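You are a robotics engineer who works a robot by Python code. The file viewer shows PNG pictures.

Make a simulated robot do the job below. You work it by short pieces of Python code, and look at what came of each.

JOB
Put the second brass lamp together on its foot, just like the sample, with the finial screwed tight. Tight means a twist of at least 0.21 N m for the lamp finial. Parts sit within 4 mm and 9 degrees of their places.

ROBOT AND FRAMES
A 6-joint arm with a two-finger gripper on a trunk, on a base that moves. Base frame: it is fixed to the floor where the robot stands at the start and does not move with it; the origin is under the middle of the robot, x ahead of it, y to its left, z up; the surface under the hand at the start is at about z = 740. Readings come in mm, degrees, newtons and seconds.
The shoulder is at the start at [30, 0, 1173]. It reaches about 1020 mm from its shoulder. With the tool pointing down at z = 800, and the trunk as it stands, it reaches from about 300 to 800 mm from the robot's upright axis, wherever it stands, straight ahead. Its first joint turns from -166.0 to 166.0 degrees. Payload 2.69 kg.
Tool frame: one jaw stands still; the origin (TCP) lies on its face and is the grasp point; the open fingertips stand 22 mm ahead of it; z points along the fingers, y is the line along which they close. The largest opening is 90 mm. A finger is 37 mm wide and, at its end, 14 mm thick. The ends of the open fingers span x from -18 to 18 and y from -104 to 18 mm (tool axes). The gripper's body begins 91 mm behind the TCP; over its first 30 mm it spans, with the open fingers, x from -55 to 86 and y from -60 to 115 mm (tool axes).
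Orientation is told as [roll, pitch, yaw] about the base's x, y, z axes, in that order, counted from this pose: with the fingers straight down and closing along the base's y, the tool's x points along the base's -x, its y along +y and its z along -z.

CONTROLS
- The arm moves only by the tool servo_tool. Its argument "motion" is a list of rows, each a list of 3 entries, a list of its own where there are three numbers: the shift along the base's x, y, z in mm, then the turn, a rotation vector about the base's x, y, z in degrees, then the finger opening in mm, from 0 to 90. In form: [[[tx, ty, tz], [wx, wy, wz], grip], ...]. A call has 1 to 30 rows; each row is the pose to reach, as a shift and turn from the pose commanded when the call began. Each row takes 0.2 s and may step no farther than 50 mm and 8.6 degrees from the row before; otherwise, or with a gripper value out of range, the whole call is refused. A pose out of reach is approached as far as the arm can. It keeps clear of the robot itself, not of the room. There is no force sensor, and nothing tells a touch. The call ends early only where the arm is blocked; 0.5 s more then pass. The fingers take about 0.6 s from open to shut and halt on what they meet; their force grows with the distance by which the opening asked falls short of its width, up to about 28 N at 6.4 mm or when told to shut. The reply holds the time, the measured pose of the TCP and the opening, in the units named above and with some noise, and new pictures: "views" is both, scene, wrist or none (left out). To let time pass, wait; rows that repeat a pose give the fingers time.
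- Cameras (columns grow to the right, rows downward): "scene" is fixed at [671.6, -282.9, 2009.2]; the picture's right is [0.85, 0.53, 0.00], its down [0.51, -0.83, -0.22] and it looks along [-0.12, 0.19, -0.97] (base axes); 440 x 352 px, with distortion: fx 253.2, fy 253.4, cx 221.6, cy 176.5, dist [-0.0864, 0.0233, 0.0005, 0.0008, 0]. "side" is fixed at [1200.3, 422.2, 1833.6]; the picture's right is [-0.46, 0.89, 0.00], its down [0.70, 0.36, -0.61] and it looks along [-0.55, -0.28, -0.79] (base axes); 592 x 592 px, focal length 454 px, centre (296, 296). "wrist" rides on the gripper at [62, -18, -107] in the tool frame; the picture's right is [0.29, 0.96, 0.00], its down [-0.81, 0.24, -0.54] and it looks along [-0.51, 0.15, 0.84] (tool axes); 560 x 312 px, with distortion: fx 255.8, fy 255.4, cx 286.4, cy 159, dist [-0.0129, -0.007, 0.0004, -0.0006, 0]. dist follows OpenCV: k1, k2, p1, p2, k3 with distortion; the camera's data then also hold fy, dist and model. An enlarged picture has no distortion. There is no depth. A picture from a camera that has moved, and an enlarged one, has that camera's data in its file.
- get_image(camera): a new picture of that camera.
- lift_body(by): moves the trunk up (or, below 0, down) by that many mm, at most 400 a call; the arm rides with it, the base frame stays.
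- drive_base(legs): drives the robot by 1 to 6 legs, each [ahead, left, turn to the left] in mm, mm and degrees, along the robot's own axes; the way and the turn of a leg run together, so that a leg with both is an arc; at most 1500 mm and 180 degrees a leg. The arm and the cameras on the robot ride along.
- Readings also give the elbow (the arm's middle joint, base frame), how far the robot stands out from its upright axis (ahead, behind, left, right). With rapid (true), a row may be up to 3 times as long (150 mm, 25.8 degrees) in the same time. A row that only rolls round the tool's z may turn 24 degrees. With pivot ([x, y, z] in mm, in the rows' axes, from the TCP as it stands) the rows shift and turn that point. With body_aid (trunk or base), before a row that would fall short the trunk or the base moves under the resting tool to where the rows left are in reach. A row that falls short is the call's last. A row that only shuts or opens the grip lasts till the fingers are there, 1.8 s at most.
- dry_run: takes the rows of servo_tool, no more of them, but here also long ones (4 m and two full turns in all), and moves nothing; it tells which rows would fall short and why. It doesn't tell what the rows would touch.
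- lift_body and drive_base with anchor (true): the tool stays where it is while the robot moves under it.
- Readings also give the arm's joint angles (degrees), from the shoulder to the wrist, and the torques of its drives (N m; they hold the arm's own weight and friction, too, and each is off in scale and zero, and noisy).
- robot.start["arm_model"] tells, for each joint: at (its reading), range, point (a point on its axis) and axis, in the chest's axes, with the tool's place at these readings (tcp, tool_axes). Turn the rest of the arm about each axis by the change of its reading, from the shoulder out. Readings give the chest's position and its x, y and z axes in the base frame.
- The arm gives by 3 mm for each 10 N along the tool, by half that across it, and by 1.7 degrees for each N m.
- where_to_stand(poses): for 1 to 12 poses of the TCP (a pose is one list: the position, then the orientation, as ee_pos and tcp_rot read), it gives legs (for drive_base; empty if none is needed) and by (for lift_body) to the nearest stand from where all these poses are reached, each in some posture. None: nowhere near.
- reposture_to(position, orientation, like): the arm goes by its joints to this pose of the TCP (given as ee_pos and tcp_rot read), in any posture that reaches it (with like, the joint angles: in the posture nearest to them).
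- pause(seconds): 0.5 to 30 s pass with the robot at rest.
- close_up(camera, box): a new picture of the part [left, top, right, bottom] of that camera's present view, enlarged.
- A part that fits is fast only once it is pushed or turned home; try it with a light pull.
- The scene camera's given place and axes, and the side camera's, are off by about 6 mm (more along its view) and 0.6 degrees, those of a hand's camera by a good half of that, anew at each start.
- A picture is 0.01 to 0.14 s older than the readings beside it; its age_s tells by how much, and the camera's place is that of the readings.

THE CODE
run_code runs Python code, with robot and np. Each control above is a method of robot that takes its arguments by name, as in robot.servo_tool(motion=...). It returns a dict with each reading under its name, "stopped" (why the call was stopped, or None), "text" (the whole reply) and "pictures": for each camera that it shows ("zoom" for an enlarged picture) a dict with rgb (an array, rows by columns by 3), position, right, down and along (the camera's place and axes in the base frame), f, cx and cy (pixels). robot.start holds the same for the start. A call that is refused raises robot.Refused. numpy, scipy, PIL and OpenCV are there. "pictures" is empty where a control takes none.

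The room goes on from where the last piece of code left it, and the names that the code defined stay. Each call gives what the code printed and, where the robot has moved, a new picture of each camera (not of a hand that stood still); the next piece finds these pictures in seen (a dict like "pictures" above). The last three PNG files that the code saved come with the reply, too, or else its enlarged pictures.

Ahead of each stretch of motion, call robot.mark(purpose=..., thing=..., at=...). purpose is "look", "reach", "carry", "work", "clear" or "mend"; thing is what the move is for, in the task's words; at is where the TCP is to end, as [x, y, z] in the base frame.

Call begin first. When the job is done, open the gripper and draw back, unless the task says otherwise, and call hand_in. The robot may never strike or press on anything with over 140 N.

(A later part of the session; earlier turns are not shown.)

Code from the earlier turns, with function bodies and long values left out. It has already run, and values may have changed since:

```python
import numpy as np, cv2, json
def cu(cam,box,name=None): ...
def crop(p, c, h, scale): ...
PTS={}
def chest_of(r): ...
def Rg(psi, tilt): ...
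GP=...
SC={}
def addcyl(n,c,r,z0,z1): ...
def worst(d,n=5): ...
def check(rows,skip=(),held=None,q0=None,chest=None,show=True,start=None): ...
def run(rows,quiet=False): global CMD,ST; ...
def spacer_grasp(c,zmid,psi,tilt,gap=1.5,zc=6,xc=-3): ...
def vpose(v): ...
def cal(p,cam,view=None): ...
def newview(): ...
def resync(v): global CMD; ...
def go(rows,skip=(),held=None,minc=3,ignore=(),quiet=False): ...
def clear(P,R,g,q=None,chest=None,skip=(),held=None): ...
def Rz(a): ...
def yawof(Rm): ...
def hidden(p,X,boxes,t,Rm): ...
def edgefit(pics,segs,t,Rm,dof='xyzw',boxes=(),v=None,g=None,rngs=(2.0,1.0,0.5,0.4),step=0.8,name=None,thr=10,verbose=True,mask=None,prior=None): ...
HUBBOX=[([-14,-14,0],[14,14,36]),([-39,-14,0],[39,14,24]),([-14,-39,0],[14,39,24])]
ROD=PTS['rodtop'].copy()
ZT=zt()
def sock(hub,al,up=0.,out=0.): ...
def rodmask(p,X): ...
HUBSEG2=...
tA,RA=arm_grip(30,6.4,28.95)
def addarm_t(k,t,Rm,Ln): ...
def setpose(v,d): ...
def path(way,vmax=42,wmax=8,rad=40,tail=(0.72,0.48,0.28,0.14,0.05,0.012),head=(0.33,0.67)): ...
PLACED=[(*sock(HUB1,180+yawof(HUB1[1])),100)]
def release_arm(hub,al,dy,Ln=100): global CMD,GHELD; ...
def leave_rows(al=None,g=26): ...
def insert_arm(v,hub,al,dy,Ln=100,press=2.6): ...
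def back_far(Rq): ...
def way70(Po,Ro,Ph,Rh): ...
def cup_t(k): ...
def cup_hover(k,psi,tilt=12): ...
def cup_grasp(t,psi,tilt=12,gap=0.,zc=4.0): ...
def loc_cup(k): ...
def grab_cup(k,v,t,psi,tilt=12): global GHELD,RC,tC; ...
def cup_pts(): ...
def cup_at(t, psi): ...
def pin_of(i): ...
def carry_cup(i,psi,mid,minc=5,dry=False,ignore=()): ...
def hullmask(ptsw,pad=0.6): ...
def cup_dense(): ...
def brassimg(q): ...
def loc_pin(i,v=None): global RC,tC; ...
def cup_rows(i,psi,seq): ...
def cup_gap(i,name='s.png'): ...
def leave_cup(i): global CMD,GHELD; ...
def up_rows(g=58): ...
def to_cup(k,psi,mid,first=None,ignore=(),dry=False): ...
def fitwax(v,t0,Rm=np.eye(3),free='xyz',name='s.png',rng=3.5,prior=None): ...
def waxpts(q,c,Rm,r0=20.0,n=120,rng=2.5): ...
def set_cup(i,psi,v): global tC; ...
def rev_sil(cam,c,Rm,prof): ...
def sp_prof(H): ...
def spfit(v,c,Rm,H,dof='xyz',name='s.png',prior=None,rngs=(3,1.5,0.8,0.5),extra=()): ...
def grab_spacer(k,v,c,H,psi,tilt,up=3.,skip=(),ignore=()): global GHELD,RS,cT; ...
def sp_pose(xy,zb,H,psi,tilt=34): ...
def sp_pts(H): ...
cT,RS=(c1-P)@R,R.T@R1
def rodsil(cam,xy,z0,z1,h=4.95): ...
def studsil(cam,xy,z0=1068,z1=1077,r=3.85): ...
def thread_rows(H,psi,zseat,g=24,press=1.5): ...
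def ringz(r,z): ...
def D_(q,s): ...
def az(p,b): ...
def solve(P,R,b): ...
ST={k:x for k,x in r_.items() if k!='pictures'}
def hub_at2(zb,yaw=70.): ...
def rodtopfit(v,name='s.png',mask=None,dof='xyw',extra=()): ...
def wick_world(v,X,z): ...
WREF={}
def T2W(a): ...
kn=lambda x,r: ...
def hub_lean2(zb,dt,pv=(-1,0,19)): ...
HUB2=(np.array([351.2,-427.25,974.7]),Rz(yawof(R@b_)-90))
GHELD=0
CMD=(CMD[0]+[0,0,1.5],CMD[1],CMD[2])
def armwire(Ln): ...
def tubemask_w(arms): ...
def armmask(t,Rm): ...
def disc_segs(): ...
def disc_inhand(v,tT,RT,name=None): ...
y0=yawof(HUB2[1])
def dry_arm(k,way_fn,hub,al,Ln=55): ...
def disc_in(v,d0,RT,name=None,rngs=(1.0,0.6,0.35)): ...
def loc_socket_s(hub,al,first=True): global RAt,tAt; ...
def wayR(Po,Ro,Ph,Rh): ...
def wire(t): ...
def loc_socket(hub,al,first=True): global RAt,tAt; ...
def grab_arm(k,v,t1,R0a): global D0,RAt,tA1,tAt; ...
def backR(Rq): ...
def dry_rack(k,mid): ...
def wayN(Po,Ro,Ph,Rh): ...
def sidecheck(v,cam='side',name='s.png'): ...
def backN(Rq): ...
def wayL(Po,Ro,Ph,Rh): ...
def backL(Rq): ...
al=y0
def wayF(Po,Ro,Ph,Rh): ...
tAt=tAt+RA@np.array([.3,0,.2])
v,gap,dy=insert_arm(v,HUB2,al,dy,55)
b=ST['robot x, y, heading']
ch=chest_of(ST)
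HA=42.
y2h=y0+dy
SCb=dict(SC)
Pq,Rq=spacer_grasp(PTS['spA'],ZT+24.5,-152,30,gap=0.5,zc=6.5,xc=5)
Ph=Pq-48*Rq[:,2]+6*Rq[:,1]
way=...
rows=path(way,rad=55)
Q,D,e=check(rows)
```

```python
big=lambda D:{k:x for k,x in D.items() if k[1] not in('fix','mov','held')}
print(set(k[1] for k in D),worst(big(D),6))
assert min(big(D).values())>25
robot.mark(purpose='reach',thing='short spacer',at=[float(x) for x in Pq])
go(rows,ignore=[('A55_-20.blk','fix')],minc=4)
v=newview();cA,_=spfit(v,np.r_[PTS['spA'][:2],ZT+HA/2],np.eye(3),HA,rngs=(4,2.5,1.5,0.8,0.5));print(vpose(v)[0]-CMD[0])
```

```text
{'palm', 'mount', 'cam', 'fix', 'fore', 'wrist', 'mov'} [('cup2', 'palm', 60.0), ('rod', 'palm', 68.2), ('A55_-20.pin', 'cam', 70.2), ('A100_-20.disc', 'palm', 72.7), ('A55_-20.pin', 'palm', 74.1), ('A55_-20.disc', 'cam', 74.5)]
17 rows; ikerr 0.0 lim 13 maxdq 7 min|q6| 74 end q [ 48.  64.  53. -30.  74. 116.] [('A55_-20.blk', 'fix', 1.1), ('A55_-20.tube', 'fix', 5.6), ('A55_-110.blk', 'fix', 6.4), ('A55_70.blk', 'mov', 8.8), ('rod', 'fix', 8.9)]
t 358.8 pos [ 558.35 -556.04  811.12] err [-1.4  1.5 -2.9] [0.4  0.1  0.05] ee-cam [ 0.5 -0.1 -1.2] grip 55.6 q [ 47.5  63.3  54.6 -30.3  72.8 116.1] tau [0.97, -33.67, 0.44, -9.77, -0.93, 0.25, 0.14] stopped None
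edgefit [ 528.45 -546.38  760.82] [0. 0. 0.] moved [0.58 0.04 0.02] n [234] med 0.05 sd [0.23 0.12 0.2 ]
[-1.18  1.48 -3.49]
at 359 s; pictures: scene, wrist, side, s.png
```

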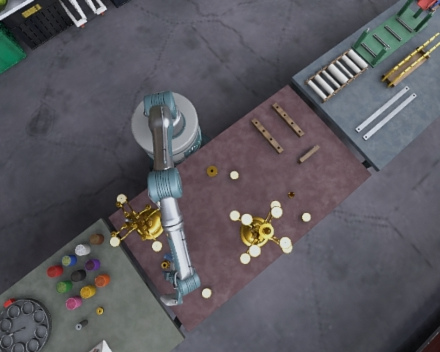

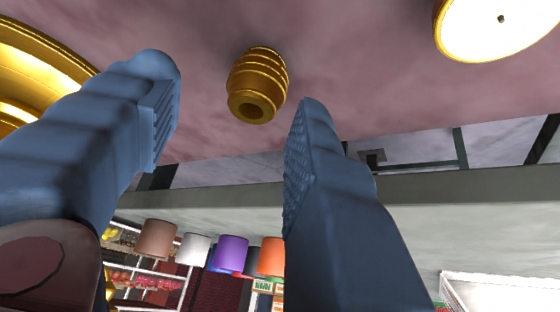

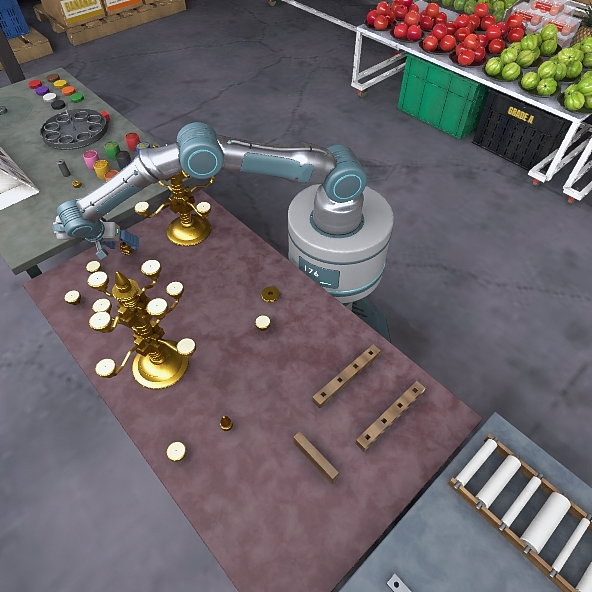

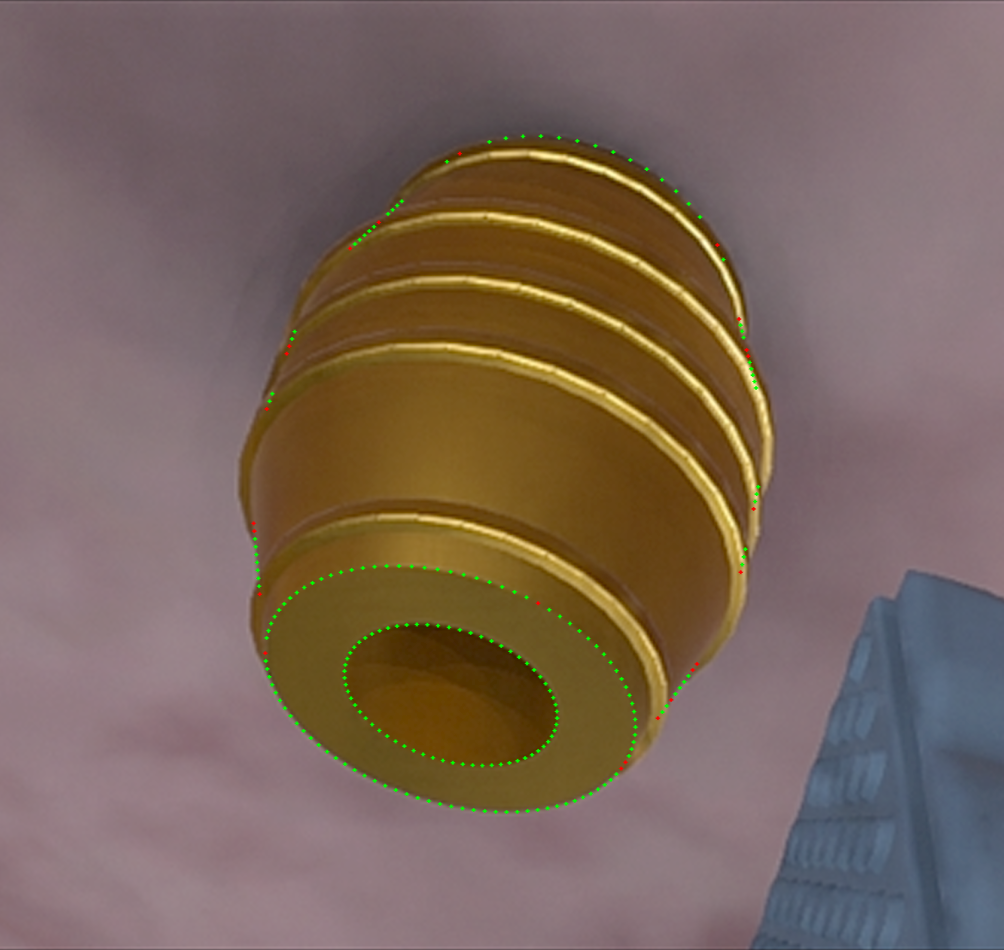

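```python
def grab_spacer(k,v,c,H,psi,tilt,up=3.,xc=-3,zc=7,ignore=()):
    global GHELD,cT,RS
    setpose(v,np.array([0,0,c[2]-ZT-H/2]));resync(v)
    Pq,Rq=spacer_grasp(c,ZT+H/2+up,psi,tilt,gap=0.2,zc=zc,xc=xc);o=(CMD[0]-Pq)@Rq
    f=lambda a,y,g:(Pq+Rq@[o[0]*a*a,y,o[2]*a],Rq,g)
    rows=[f(.84,o[1]*.6+1.6,55),f(.56,3.6,53),f(.28,3,50),f(.09,1.8,47),f(.01,0.6,44),f(0,0,38),f(0,0,24)]
    GHELD=36.5;go(rows,skip=[k],minc=2,ignore=ignore);SC.pop(k)
    v=newview();c1,R1=spfit(v,np.r_[c[:2],ZT+H/2],np.eye(3),H,'xyzuv',prior=[2,2,2,1,1,0])
    setpose(v,np.array([0,0,c1[2]-ZT-H/2]));c1[2]=ZT+H/2;P,R=vpose(v);cT,RS=(c1-P)@R,R.T@R1;print('mid in tool',cT);resync(v);return v
v=grab_spacer('spA',v,cA,HA,-152,30,up=2.8,xc=5,zc=6.5)
for d in (0,1,2,3):
    P,R=sp_pose(ROD,1010.7+d,HA,y2h-135,30);print(d,worst({x:y for x,y in clear(P,R,36.5).items() if x[0]!='rod'},3))
```

```text
7 rows; ikerr 0.0 lim 42 maxdq 1 min|q6| 68 end q [ 49.  65.  57. -32.  68. 118.] [('table', 'fix', 3.7), ('table', 'mov', 6.3), ('c7', 'fix', 43.4), ('cup2', 'mov', 45.2), ('cup2', 'palm', 49.5)]
t 361.1 pos [ 535.92 -563.53  773.23] err [-0.3 -0.3  1.5] [-0.13 -0.24  0.06] ee-cam [ 0.4  0.8 -3.5] grip 35.3 q [ 49.2  64.6  58.3 -31.9  67.4 118. ] tau [1.52, -31.86, 0.48, -9.38, -0.93, 0.02, 0.15] stopped None
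edgefit [ 528.46 -547.47  760.54] [0.   0.01 0.26] moved [ 0.01 -1.09 -0.26] n [209] med 0.04 sd [0.12 0.12 0.09 0.2  0.14]
mid in tool [  5.94 -17.44   9.12]
0 [('A55_-110.blk', 'fix', -0.7), ('A55_-20.blk', 'fix', -0.2), ('A55_70.blk', 'mov', 0.6)]
1 [('A55_-110.blk', 'fix', -0.1), ('A55_70.blk', 'mov', 0.6), ('A55_-20.blk', 'fix', 0.7)]
2 [('A55_70.blk', 'mov', 0.6), ('A55_-20.blk', 'fix', 0.7), ('A55_-110.blk', 'fix', 0.9)]
3 [('A55_-20.blk', 'fix', 0.7), ('A55_70.blk', 'mov', 1.0), ('A55_-110.blk', 'fix', 1.5)]
at 361 s; pictures: scene, wrist, side, s.png
```

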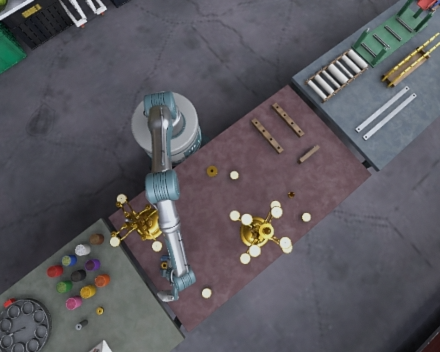

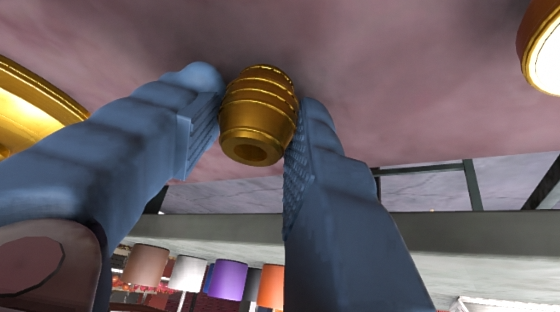

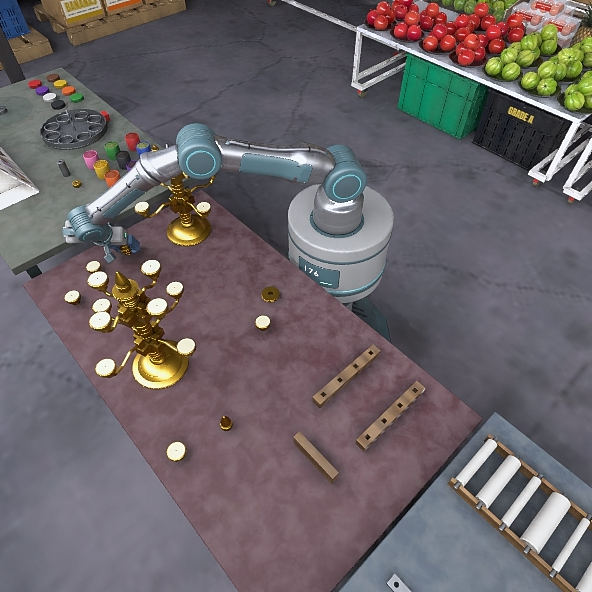

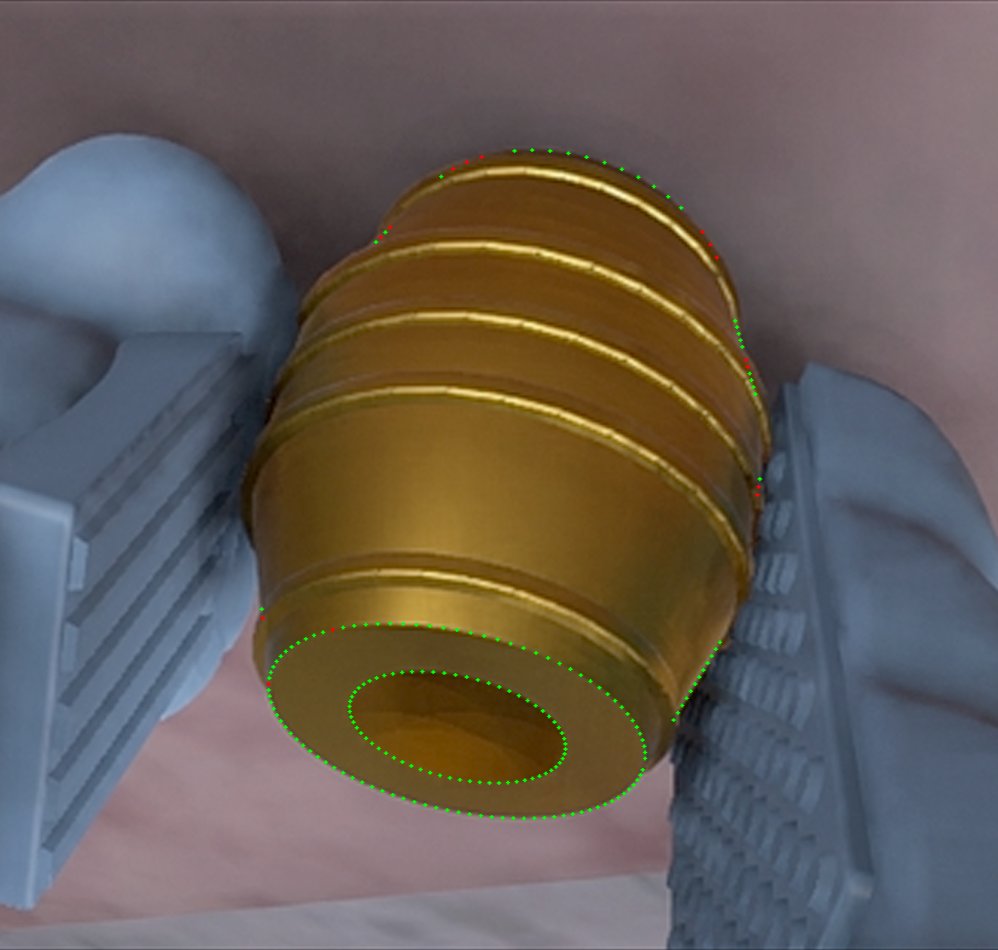

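```python
psiA=y2h-135
Pc,Rc=CMD[:2];Ph,Rh=sp_pose(ROD,1079+17,HA,psiA,30)
rows=path([(Pc,Rc,24),(Pc+[14,2,60],Rc,24),(np.array([555,-545,1000.]),Rc,24),(np.array([470,-490,1140.]),Rh,24),(Ph+[6,-3,15],Rh,24),(Ph,Rh,24)],rad=70,head=(0.2,0.5,0.8))
held=sp_pts(HA)@RS.T+cT
Q,D,e=check(rows,held=held);print(Q[::2].round(),worst(D,8),worst(big(D),3))
robot.mark(purpose='carry',thing='short spacer',at=[float(x) for x in sp_pose(ROD,1010.7,HA,psiA,30)[0]])
go(rows,held=held,ignore=[('table','held')],minc=8)
v=newview();P,R=vpose(v)
c1,R1=spfit(v,P+R@cT,R@RS,HA,'xyzuv',prior=[2,2,2,2,2,0],name='t.png');print((c1-P)@R-cT,np.degrees(R1[:2,2]));cT,RS=(c1-P)@R,R.T@R1
tr,Rr_=rodtopfit(v,'s.png',mask=hullmask(sp_pts(HA)@R1.T+c1,1.0),dof='xyz')
```

```text
19 rows; ikerr 0.0 lim 24 maxdq 8 min|q6| 67 end q [ 56.  16.  89. -30.  81. 105.] [('table', 'held', 7.9), ('table', 'fix', 11.6), ('table', 'mov', 14.1), ('rod', 'held', 18.0), ('rod', 'fix', 23.7)]
[[ 49.  65.  58. -32.  67. 118.]
 [ 49.  63.  57. -31.  70. 117.]
 [ 48.  59.  55. -30.  76. 114.]
 [ 48.  54.  52. -29.  83. 110.]
 [ 48.  47.  53. -29.  88. 108.]
 [ 49.  38.  60. -29.  90. 106.]
 [ 51.  28.  69. -29.  90. 105.]
 [ 54.  19.  82. -30.  84. 104.]
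 [ 55.  16.  88. -30.  82. 104.]
 [ 56.  16.  89. -30.  81. 105.]] [('table', 'held', 7.9), ('table', 'fix', 11.6), ('table', 'mov', 14.1), ('rod', 'held', 18.0), ('rod', 'fix', 23.7), ('rod', 'mov', 29.8), ('cup2', 'mov', 31.9), ('A100_-20.disc', 'mov', 44.8)] [('cup2', 'palm', 44.9), ('c7', 'cam', 57.1), ('A100_-20.disc', 'palm', 57.3)]
19 rows; ikerr 0.0 lim 24 maxdq 8 min|q6| 67 end q [ 56.  16.  89. -30.  81. 105.] [('table', 'held', 7.9), ('table', 'fix', 11.6), ('table', 'mov', 14.1), ('rod', 'held', 18.0), ('rod', 'fix', 23.7)]
t 365.2 pos [ 359.83 -443.47 1128.46] err [ 1.4 -0.5  0.5] [-0.09  0.13  0.05] ee-cam [-0.  -0.1 -2.1] grip 35.3 q [ 55.3  15.7  89.2 -30.3  80.8 105.1] tau [0.52, -20.47, 1.11, -11.02, -1.34, 0.09, 0.15] stopped None
edgefit [ 352.53 -427.69 1116.39] [-1.88  0.22  0.04] moved [-0.12  0.03 -0.02] n [211] med 0.06 sd [0.18 0.12 0.1  0.21 0.18]
[-0.07 -0.08  0.06] [ 0.22 -0.05]
edgefit [ 353.15 -426.54 1080.14] [-20.   0.   0.] moved [1.83 0.54 1.31] n [293] med 0.02 sd [0.29 0.15 0.43]
at 365 s; pictures: scene, wrist, side, t.png, s.png
```

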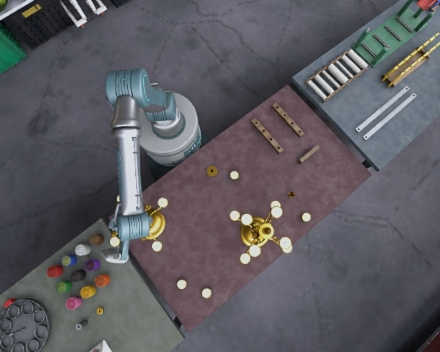

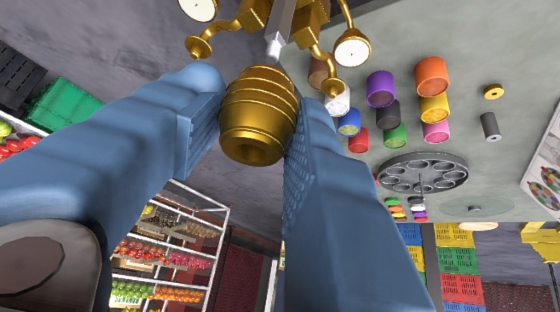

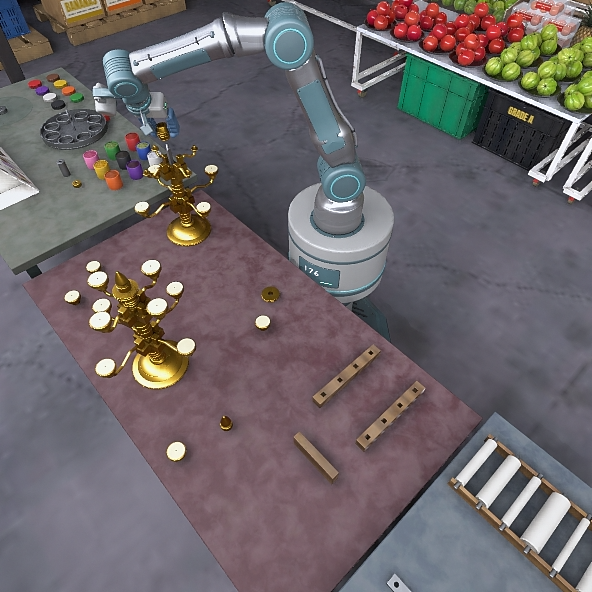

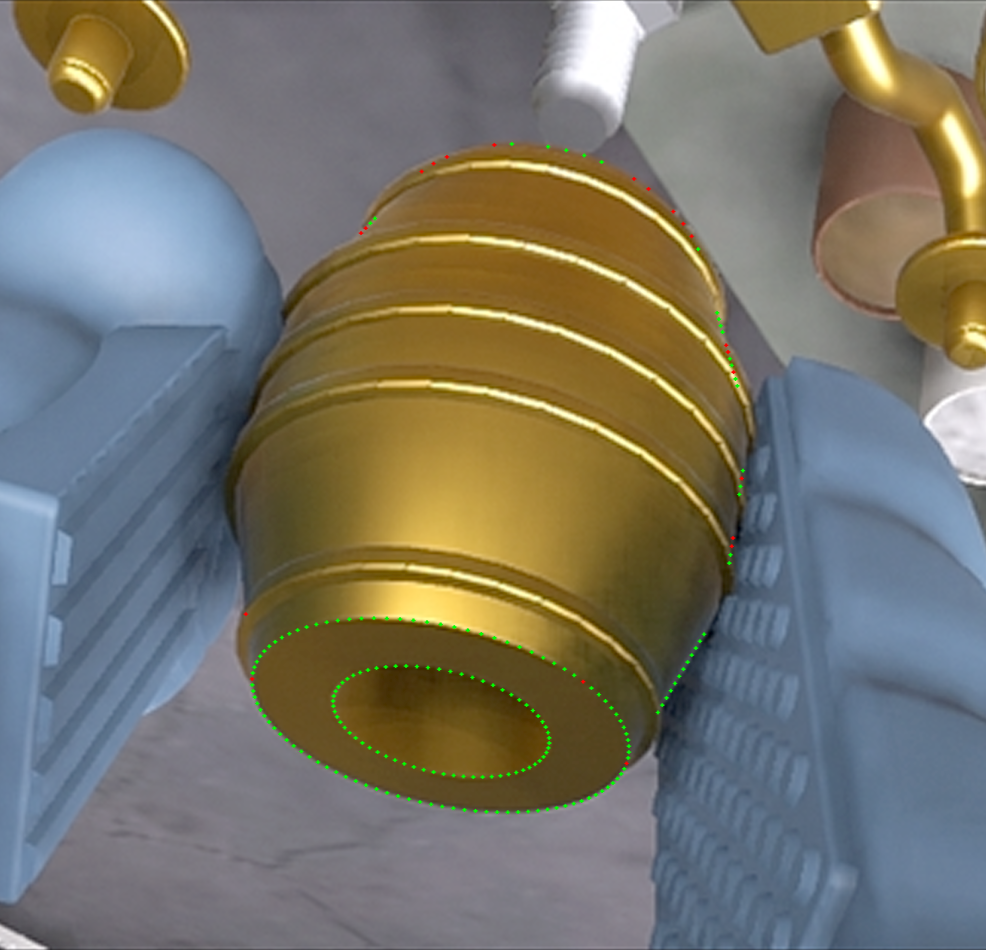

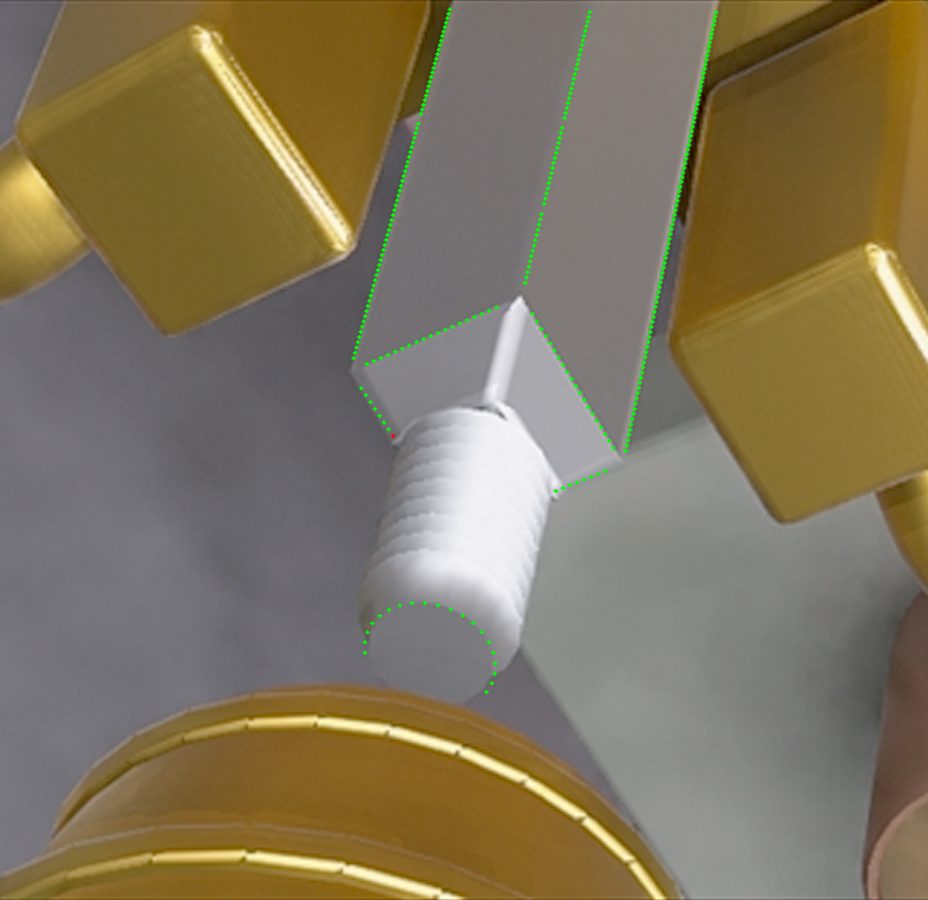

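```python
p=cal(cu('wrist',[180,0,380,112]),'wrist',v);p=crop(p,(280,156),(280,156),2)
tm=tubemask_w(PLACED)
def mask(p,X):
    ok=rodmask(p,X)&tm(p,X)
    for t,Rr,_ in PLACED: ok&=~hidden(p,(X-t)@Rr,[([-9,-9,-1],[9,9,27])],t,Rr)
    return ok
th_,Rh_=edgefit([p],HUBSEG2,HUB2[0],Rz(y2h),'xyzw',HUBBOX,v,rngs=(2.5,1.5,0.8,0.4),mask=mask,name='t.png',prior=[1,1,1,0,0,1],thr=5)
for i in WREF:
    try: print(i,wick_world(v,WREF[i],WREF[i][2])-WREF[i])
    except Exception as e: print(i,e)
```

```text
edgefit [ 352.27 -426.52  974.7 ] [-18.88   0.     0.  ] moved [1.07 0.73 0.  ] n [78] med 0.03 sd [0.21 0.13 0.29 0.22]
0 [2.99 0.07 0.  ]
2 -143 is not a number from 0 to 312
at 365 s; pictures: t.png
```

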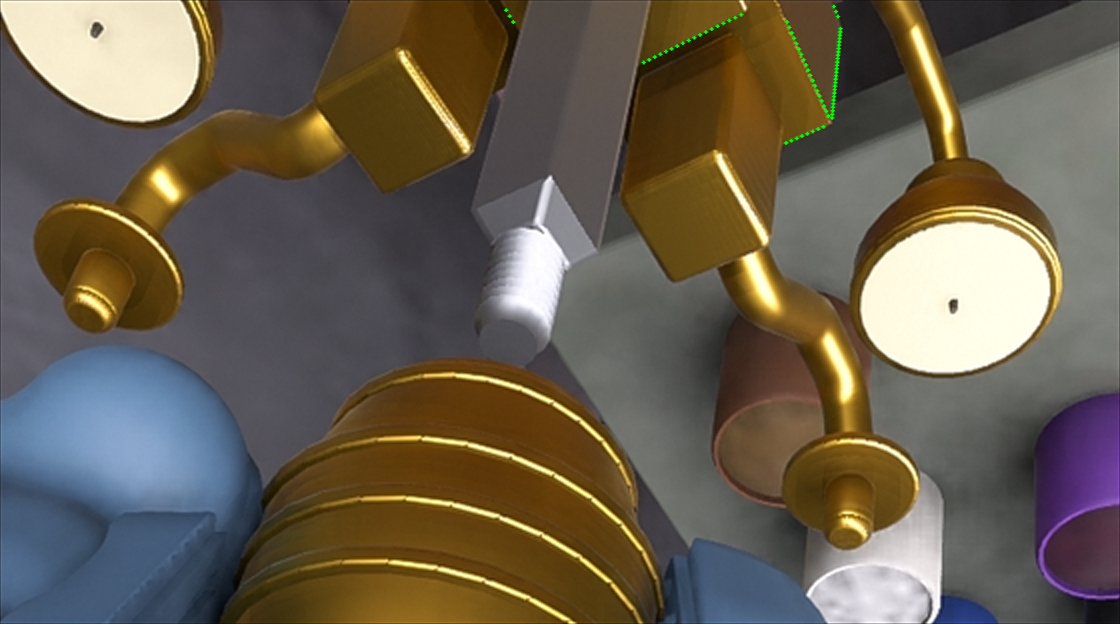

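```python
setpose(v,np.array([1.0,0.25,0.3]));resync(v)
cb=CMD[0]+CMD[1]@(cT-RS[:,2]*HA/2);o=cb-np.r_[ROD[:2],cb[2]];z0=cb[2];print(o,z0)
zs=[(z0-2,.55),(z0-6,.15),(1083,0),(1076,0),(1069,0),(1063,0),(1057,0),(1048,0),(1037,0),(1026,0),(1018,0),(1013,0),(1010.8,0),(1010.2,0)]
rows=[(*sp_pose(ROD+f*o,z,HA,psiA,30),24) for z,f in zs]
robot.mark(purpose='work',thing='short spacer',at=[float(x) for x in rows[-1][0]])
run(rows)
v=newview();P,R=vpose(v);c1,R1=spfit(v,P+R@cT,R@RS,HA,'xyzuv',prior=[2,2,2,2,2,0],name='t.png');print((c1-P)@R-cT,np.degrees(R1[:2,2]),c1-R1[:,2]*HA/2)
tr,Rr_=rodtopfit(v,'s.png',mask=lambda p,X:X[:,2]>1058,dof='xyz');print('spacer bottom under rod tip',(c1-R1[:,2]*HA/2)-tr,'expected',1010.7-ROD[2])
```

```text
[ 0.14 -0.84  0.  ] 1095.0941653716452
t 368.1 pos [ 360.01 -442.57 1046.61] err [1.5 0.4 4.3] [-0.01  0.3   0.04] ee-cam [-1.6  0.1 -1.2] grip 35.2 q [ 55.3  18.5  98.3 -32.   70.6 111.5] tau [0.72, -18.81, 0.46, -9.48, -0.76, 0.41, 0.17] stopped None
edgefit [ 350.75 -427.48 1034.53] [-1.94  1.22 -0.81] moved [-1.16 -0.79 -0.44] n [203] med 0.14 sd [0.33 0.22 0.23 0.3  0.31]
[-0.98  0.19  1.09] [1.25 0.77] [ 350.29 -427.76 1013.54]
edgefit [ 352.49 -427.05 1079.59] [-20.   0.   0.] moved [1.18 0.04 0.76] n [111] med 0.04 sd [0.37 0.19 0.18]
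spacer bottom under rod tip [ -2.2   -0.71 -66.04] expected -68.13020463717794
at 368 s; pictures: scene, wrist, side, t.png, s.png
```

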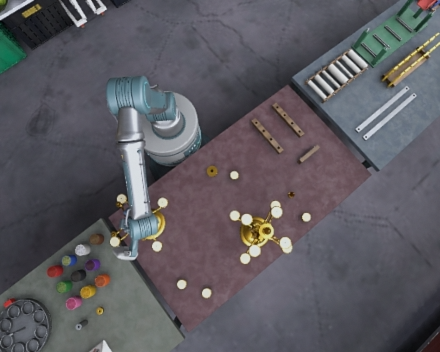

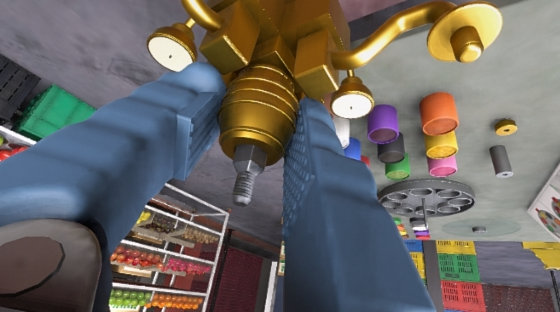

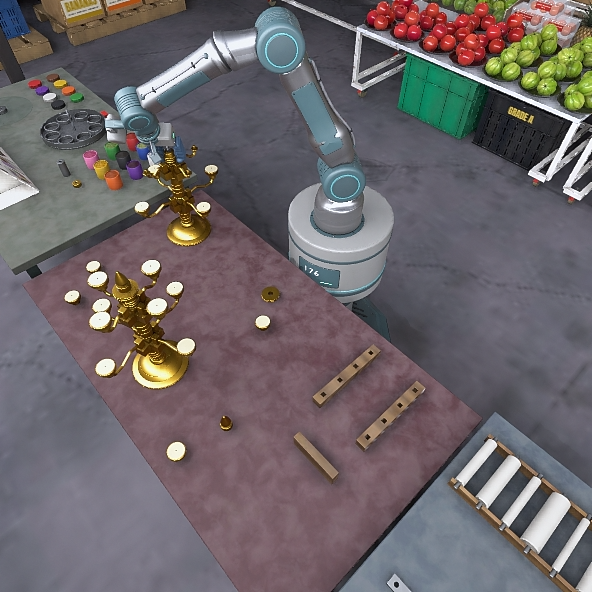

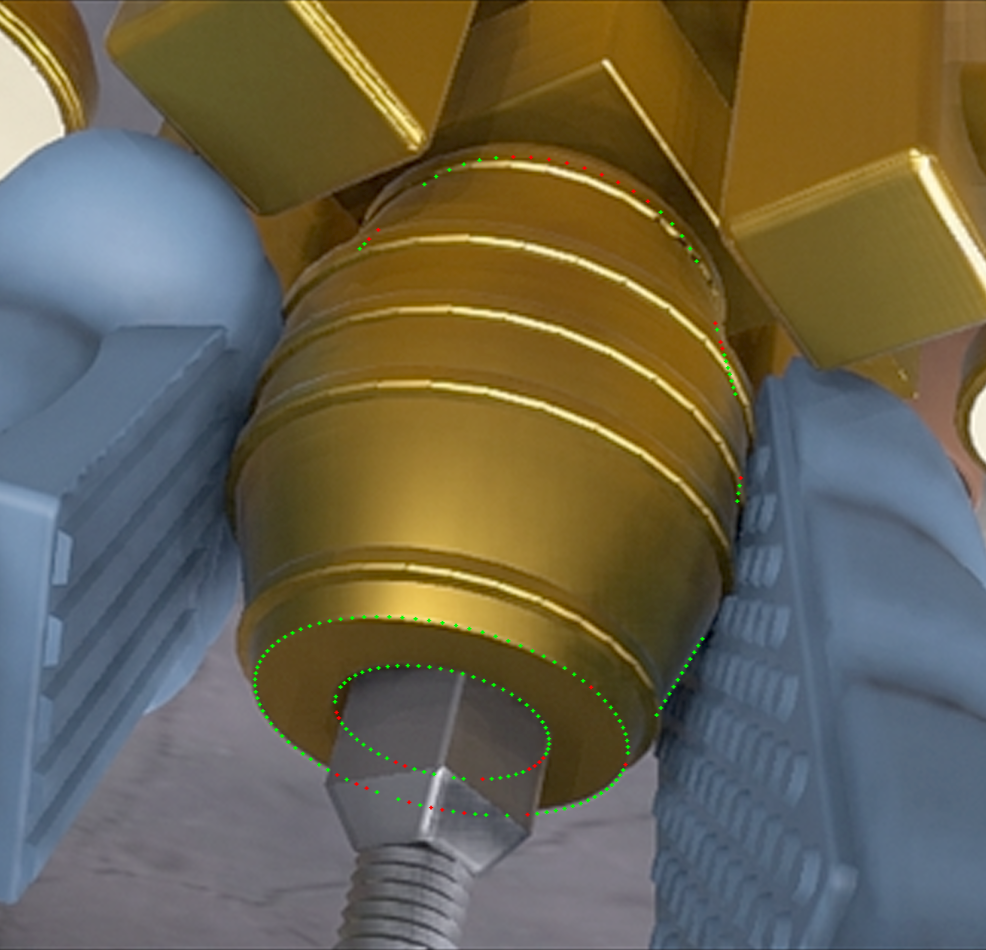

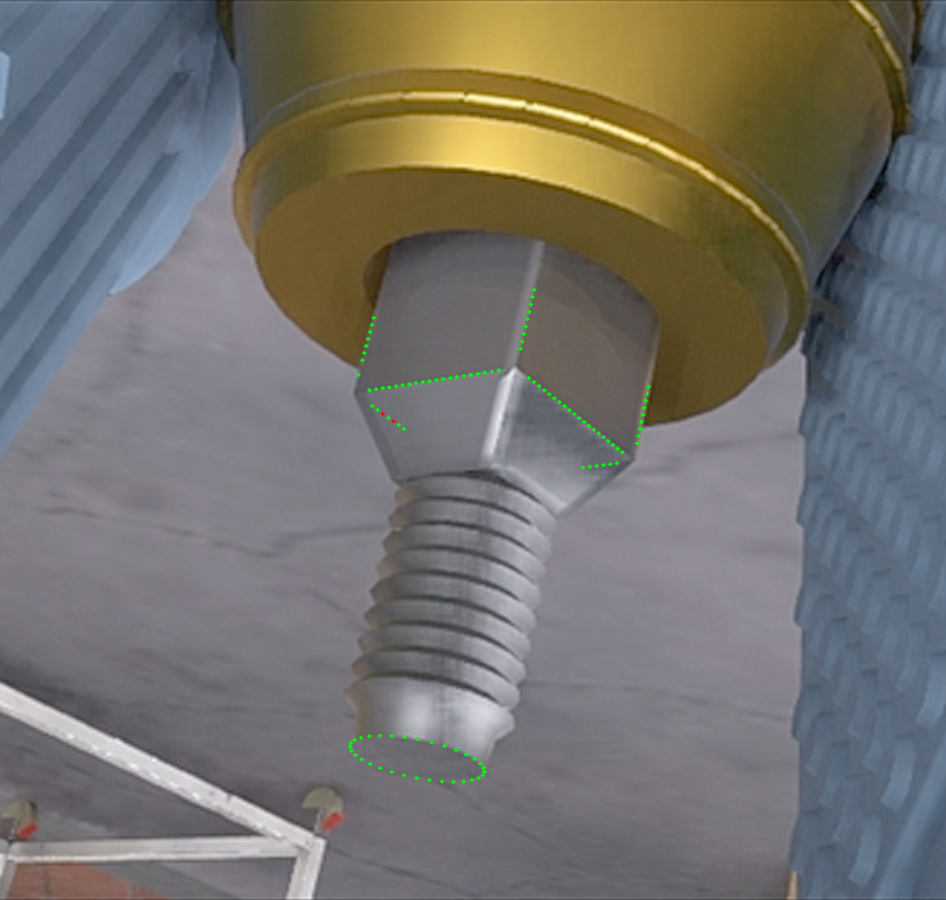

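```python
addcyl('spAon',ROD[:2],18.4,1010.7,1052.8)
Pc,Rc=CMD[:2];robot.mark(purpose='clear',thing='short spacer',at=[float(x) for x in Pc-60*Rc[:,2]])
run([(Pc+[0,0,2.6],Rc,44)],quiet=True);GHELD=0;CMD=(CMD[0]+[0,0,0.8],CMD[1],CMD[2])
v=newview();c1,R1=spfit(v,np.r_[ROD[:2],1010.7+21],np.eye(3),HA,'xyz',prior=[2,2,2,2,2,0],name='t.png')
tr,Rr_=rodtopfit(v,None,mask=lambda p,X:X[:,2]>1058,dof='xyz');print('spacer bottom under rod tip',(c1-[0,0,HA/2])-tr,'expected',1010.7-ROD[2])
Pc,Rc=CMD[:2];ey,ez=Rc[:,1],Rc[:,2]
first=[CMD,(Pc+1.5*ey-10*ez+[0,0,3],Rc,46),(Pc+4*ey-70*ez,Rc,50)]
TILT=14
mid=[((500,-470,1075),-120),((600,-540,950),-85)]
def to_cup(k,psi,mid,first=None,ignore=(),dry=False):
    Ph,Rh,_=cup_hover(k,psi,TILT)
    rows=path((first or up_rows())+[(np.array(p,float),Rg(a,TILT),58) for p,a in mid]+[(Ph+[0,0,55],Rh,58),(Ph,Rh,58)],rad=55,head=(0.15,0.45,0.75))
    if dry: Q,D,e=check(rows);print(Q[::2].round(),worst(D,8),worst(big(D),4));return
    robot.mark(purpose='reach',thing='cup',at=[float(x) for x in cup_grasp(cup_t(k),psi,TILT)[0]])
    go(rows,ignore=list(ignore),minc=4)
to_cup('c7',-72,mid,first,dry=True)
for i in (4,5,6,7):
    tp=pin_of(i);s='pin %d %d: '%(i,yawof(PLACED[i][1]))
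    for psi in range(-200,101,20):
        P,R=cup_grasp(tp,psi,TILT);D=clear(P,R,56);D={a:x for a,x in D.items() if not a[0].startswith('A55_%d'%round(yawof(PLACED[i][1])-1)) and not a[0].endswith(('.disc','.pin','.tube'))}
        s+='%d:%d '%(psi,min(D.values()))
    print(s,tp)
```

```text
edgefit [ 351.27 -427.22 1031.91] [0. 0. 0.] moved [-0.05 -0.13  0.21] n [232] med 0.09 sd [0.21 0.11 0.16]
edgefit [ 352.52 -427.24 1079.2 ] [-20.   0.   0.] moved [ 1.21 -0.15  0.37] n [112] med 0.03 sd [0.43 0.23 0.22]
spacer bottom under rod tip [ -1.26   0.02 -68.29] expected -68.13020463717794
21 rows; ikerr 0.0 lim 37 maxdq 8 min|q6| 52 end q [49. 63. 52. -7. 52. 26.] [('spAon', 'fix', -0.3), ('A55_-20.blk', 'fix', 1.8), ('A55_70.blk', 'mov', 6.3), ('A55_-110.blk', 'fix', 6.8), ('spAon', 'mov', 8.3)]
[[ 55.  18.  98. -32.  71. 111.]
 [ 54.  18.  95. -31.  74. 110.]
 [ 51.  19.  89. -28.  78. 105.]
 [ 51.  22.  85. -22.  74.  90.]
 [ 52.  26.  80. -15.  70.  74.]
 [ 51.  33.  75. -13.  64.  59.]
 [ 51.  41.  69. -10.  59.  44.]
 [ 50.  51.  60.  -8.  57.  32.]
 [ 49.  60.  52.  -7.  55.  26.]
 [ 49.  62.  52.  -7.  53.  26.]
 [ 49.  63.  52.  -7.  52.  26.]] [('spAon', 'fix', -0.3), ('A55_-20.blk', 'fix', 1.8), ('A55_70.blk', 'mov', 6.3), ('A55_-110.blk', 'fix', 6.8), ('spAon', 'mov', 8.3), ('c7', 'fix', 10.3), ('rod', 'fix', 10.7), ('A55_-20.tube', 'fix', 12.6)] [('rod', 'palm', 59.9), ('rod', 'cam', 75.5), ('A55_70.pin', 'cam', 78.9), ('A55_-20.disc', 'fore', 79.0)]
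pin 4 -110: -200:11 -180:8 -160:14 -140:25 -120:37 -100:32 -80:23 -60:11 -40:7 -20:9 0:12 20:13 40:20 60:27 80:37 100:25  [ 321.98 -505.68 1022.3 ]
pin 5 160: -200:44 -180:38 -160:28 -140:21 -120:24 -100:24 -80:19 -60:25 -40:37 -20:45 0:40 20:25 40:12 60:10 80:11 100:10  [ 272.24 -399.47 1022.3 ]
pin 6 70: -200:25 -180:21 -160:21 -140:31 -120:41 -100:47 -80:33 -60:17 -40:8 -20:12 0:8 20:16 40:32 60:45 80:41 100:33  [ 378.99 -348.3  1022.3 ]
pin 7 -18: -200:45 -180:40 -160:25 -140:12 -120:10 -100:11 -80:10 -60:24 -40:39 -20:44 0:38 20:28 40:21 60:24 80:24 100:19  [ 430.41 -454.3  1022.3 ]
at 369 s; pictures: scene, wrist, side, t.png
```

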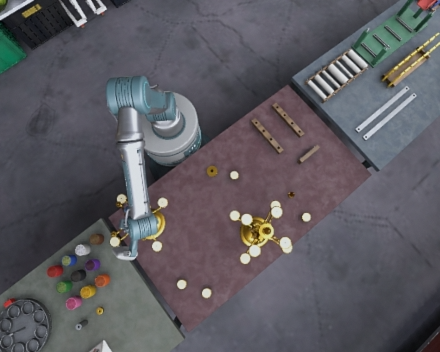

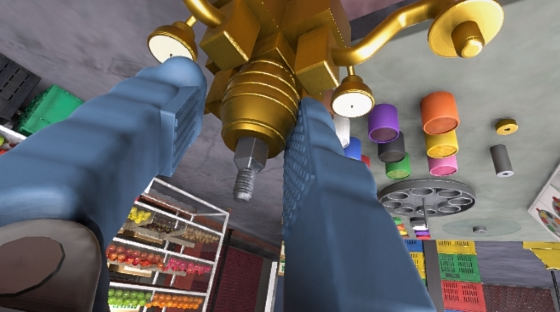

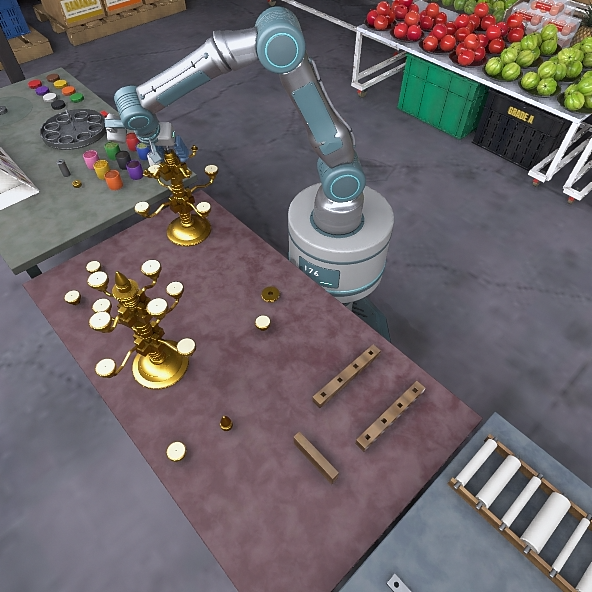

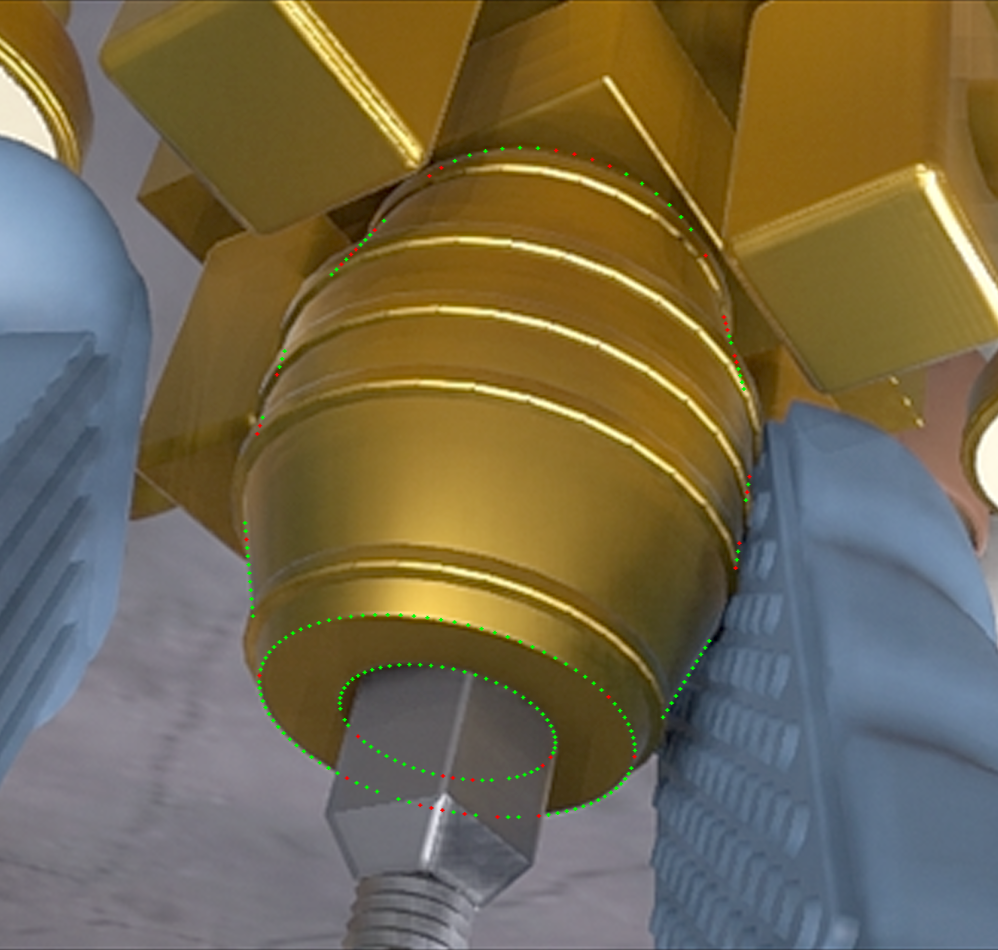

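```python
for i,da in zip((4,5,6,7),(-90,180,90,0)): PLACED[i]=(*sock(HUB2,y2h+da),55)
def pin_of(i):
    t_,Rm,Ln=PLACED[i];return t_+Rm@([100.7,0,23.6] if Ln==100 else [56,0,25.0])
first=[CMD,(Pc+2.6*ey-9*ez+[0,0,4],Rc,46),(Pc+4.5*ey-70*ez,Rc,50)]
mid=[((500,-470,1075),-120),((600,-540,950),-88)]
to_cup('c7',-76,mid,first,ignore=[('spAon','fix'),('A55_-20.blk','fix')])
v,t=loc_cup('c7')
```

```text
21 rows; ikerr 0.0 lim 37 maxdq 8 min|q6| 53 end q [49. 64. 51. -8. 53. 31.] [('spAon', 'fix', 0.2), ('A55_-20.blk', 'fix', 1.7), ('A55_70.blk', 'mov', 6.1), ('A55_-110.blk', 'fix', 6.5), ('spAon', 'mov', 7.7)]
t 373.2 pos [ 667.04 -572.26  808.72] err [-0.2 -0.9  0.7] [-0.02  0.36 -0.23] ee-cam [ 0.5  1.5 -0.8] grip 57.9 q [48.8 62.5 52.6 -8.3 52.6 31.6] tau [-0.24, -33.18, 0.38, -10.49, -0.35, -0.49, 0.23] stopped None
wax n 120 med 0.04 moved [0.23 0.18 0.86] axis [0. 0.]
true-cmd [ 0.07 -0.15 -0.54]
at 373 s; pictures: scene, wrist, side, s.png
```

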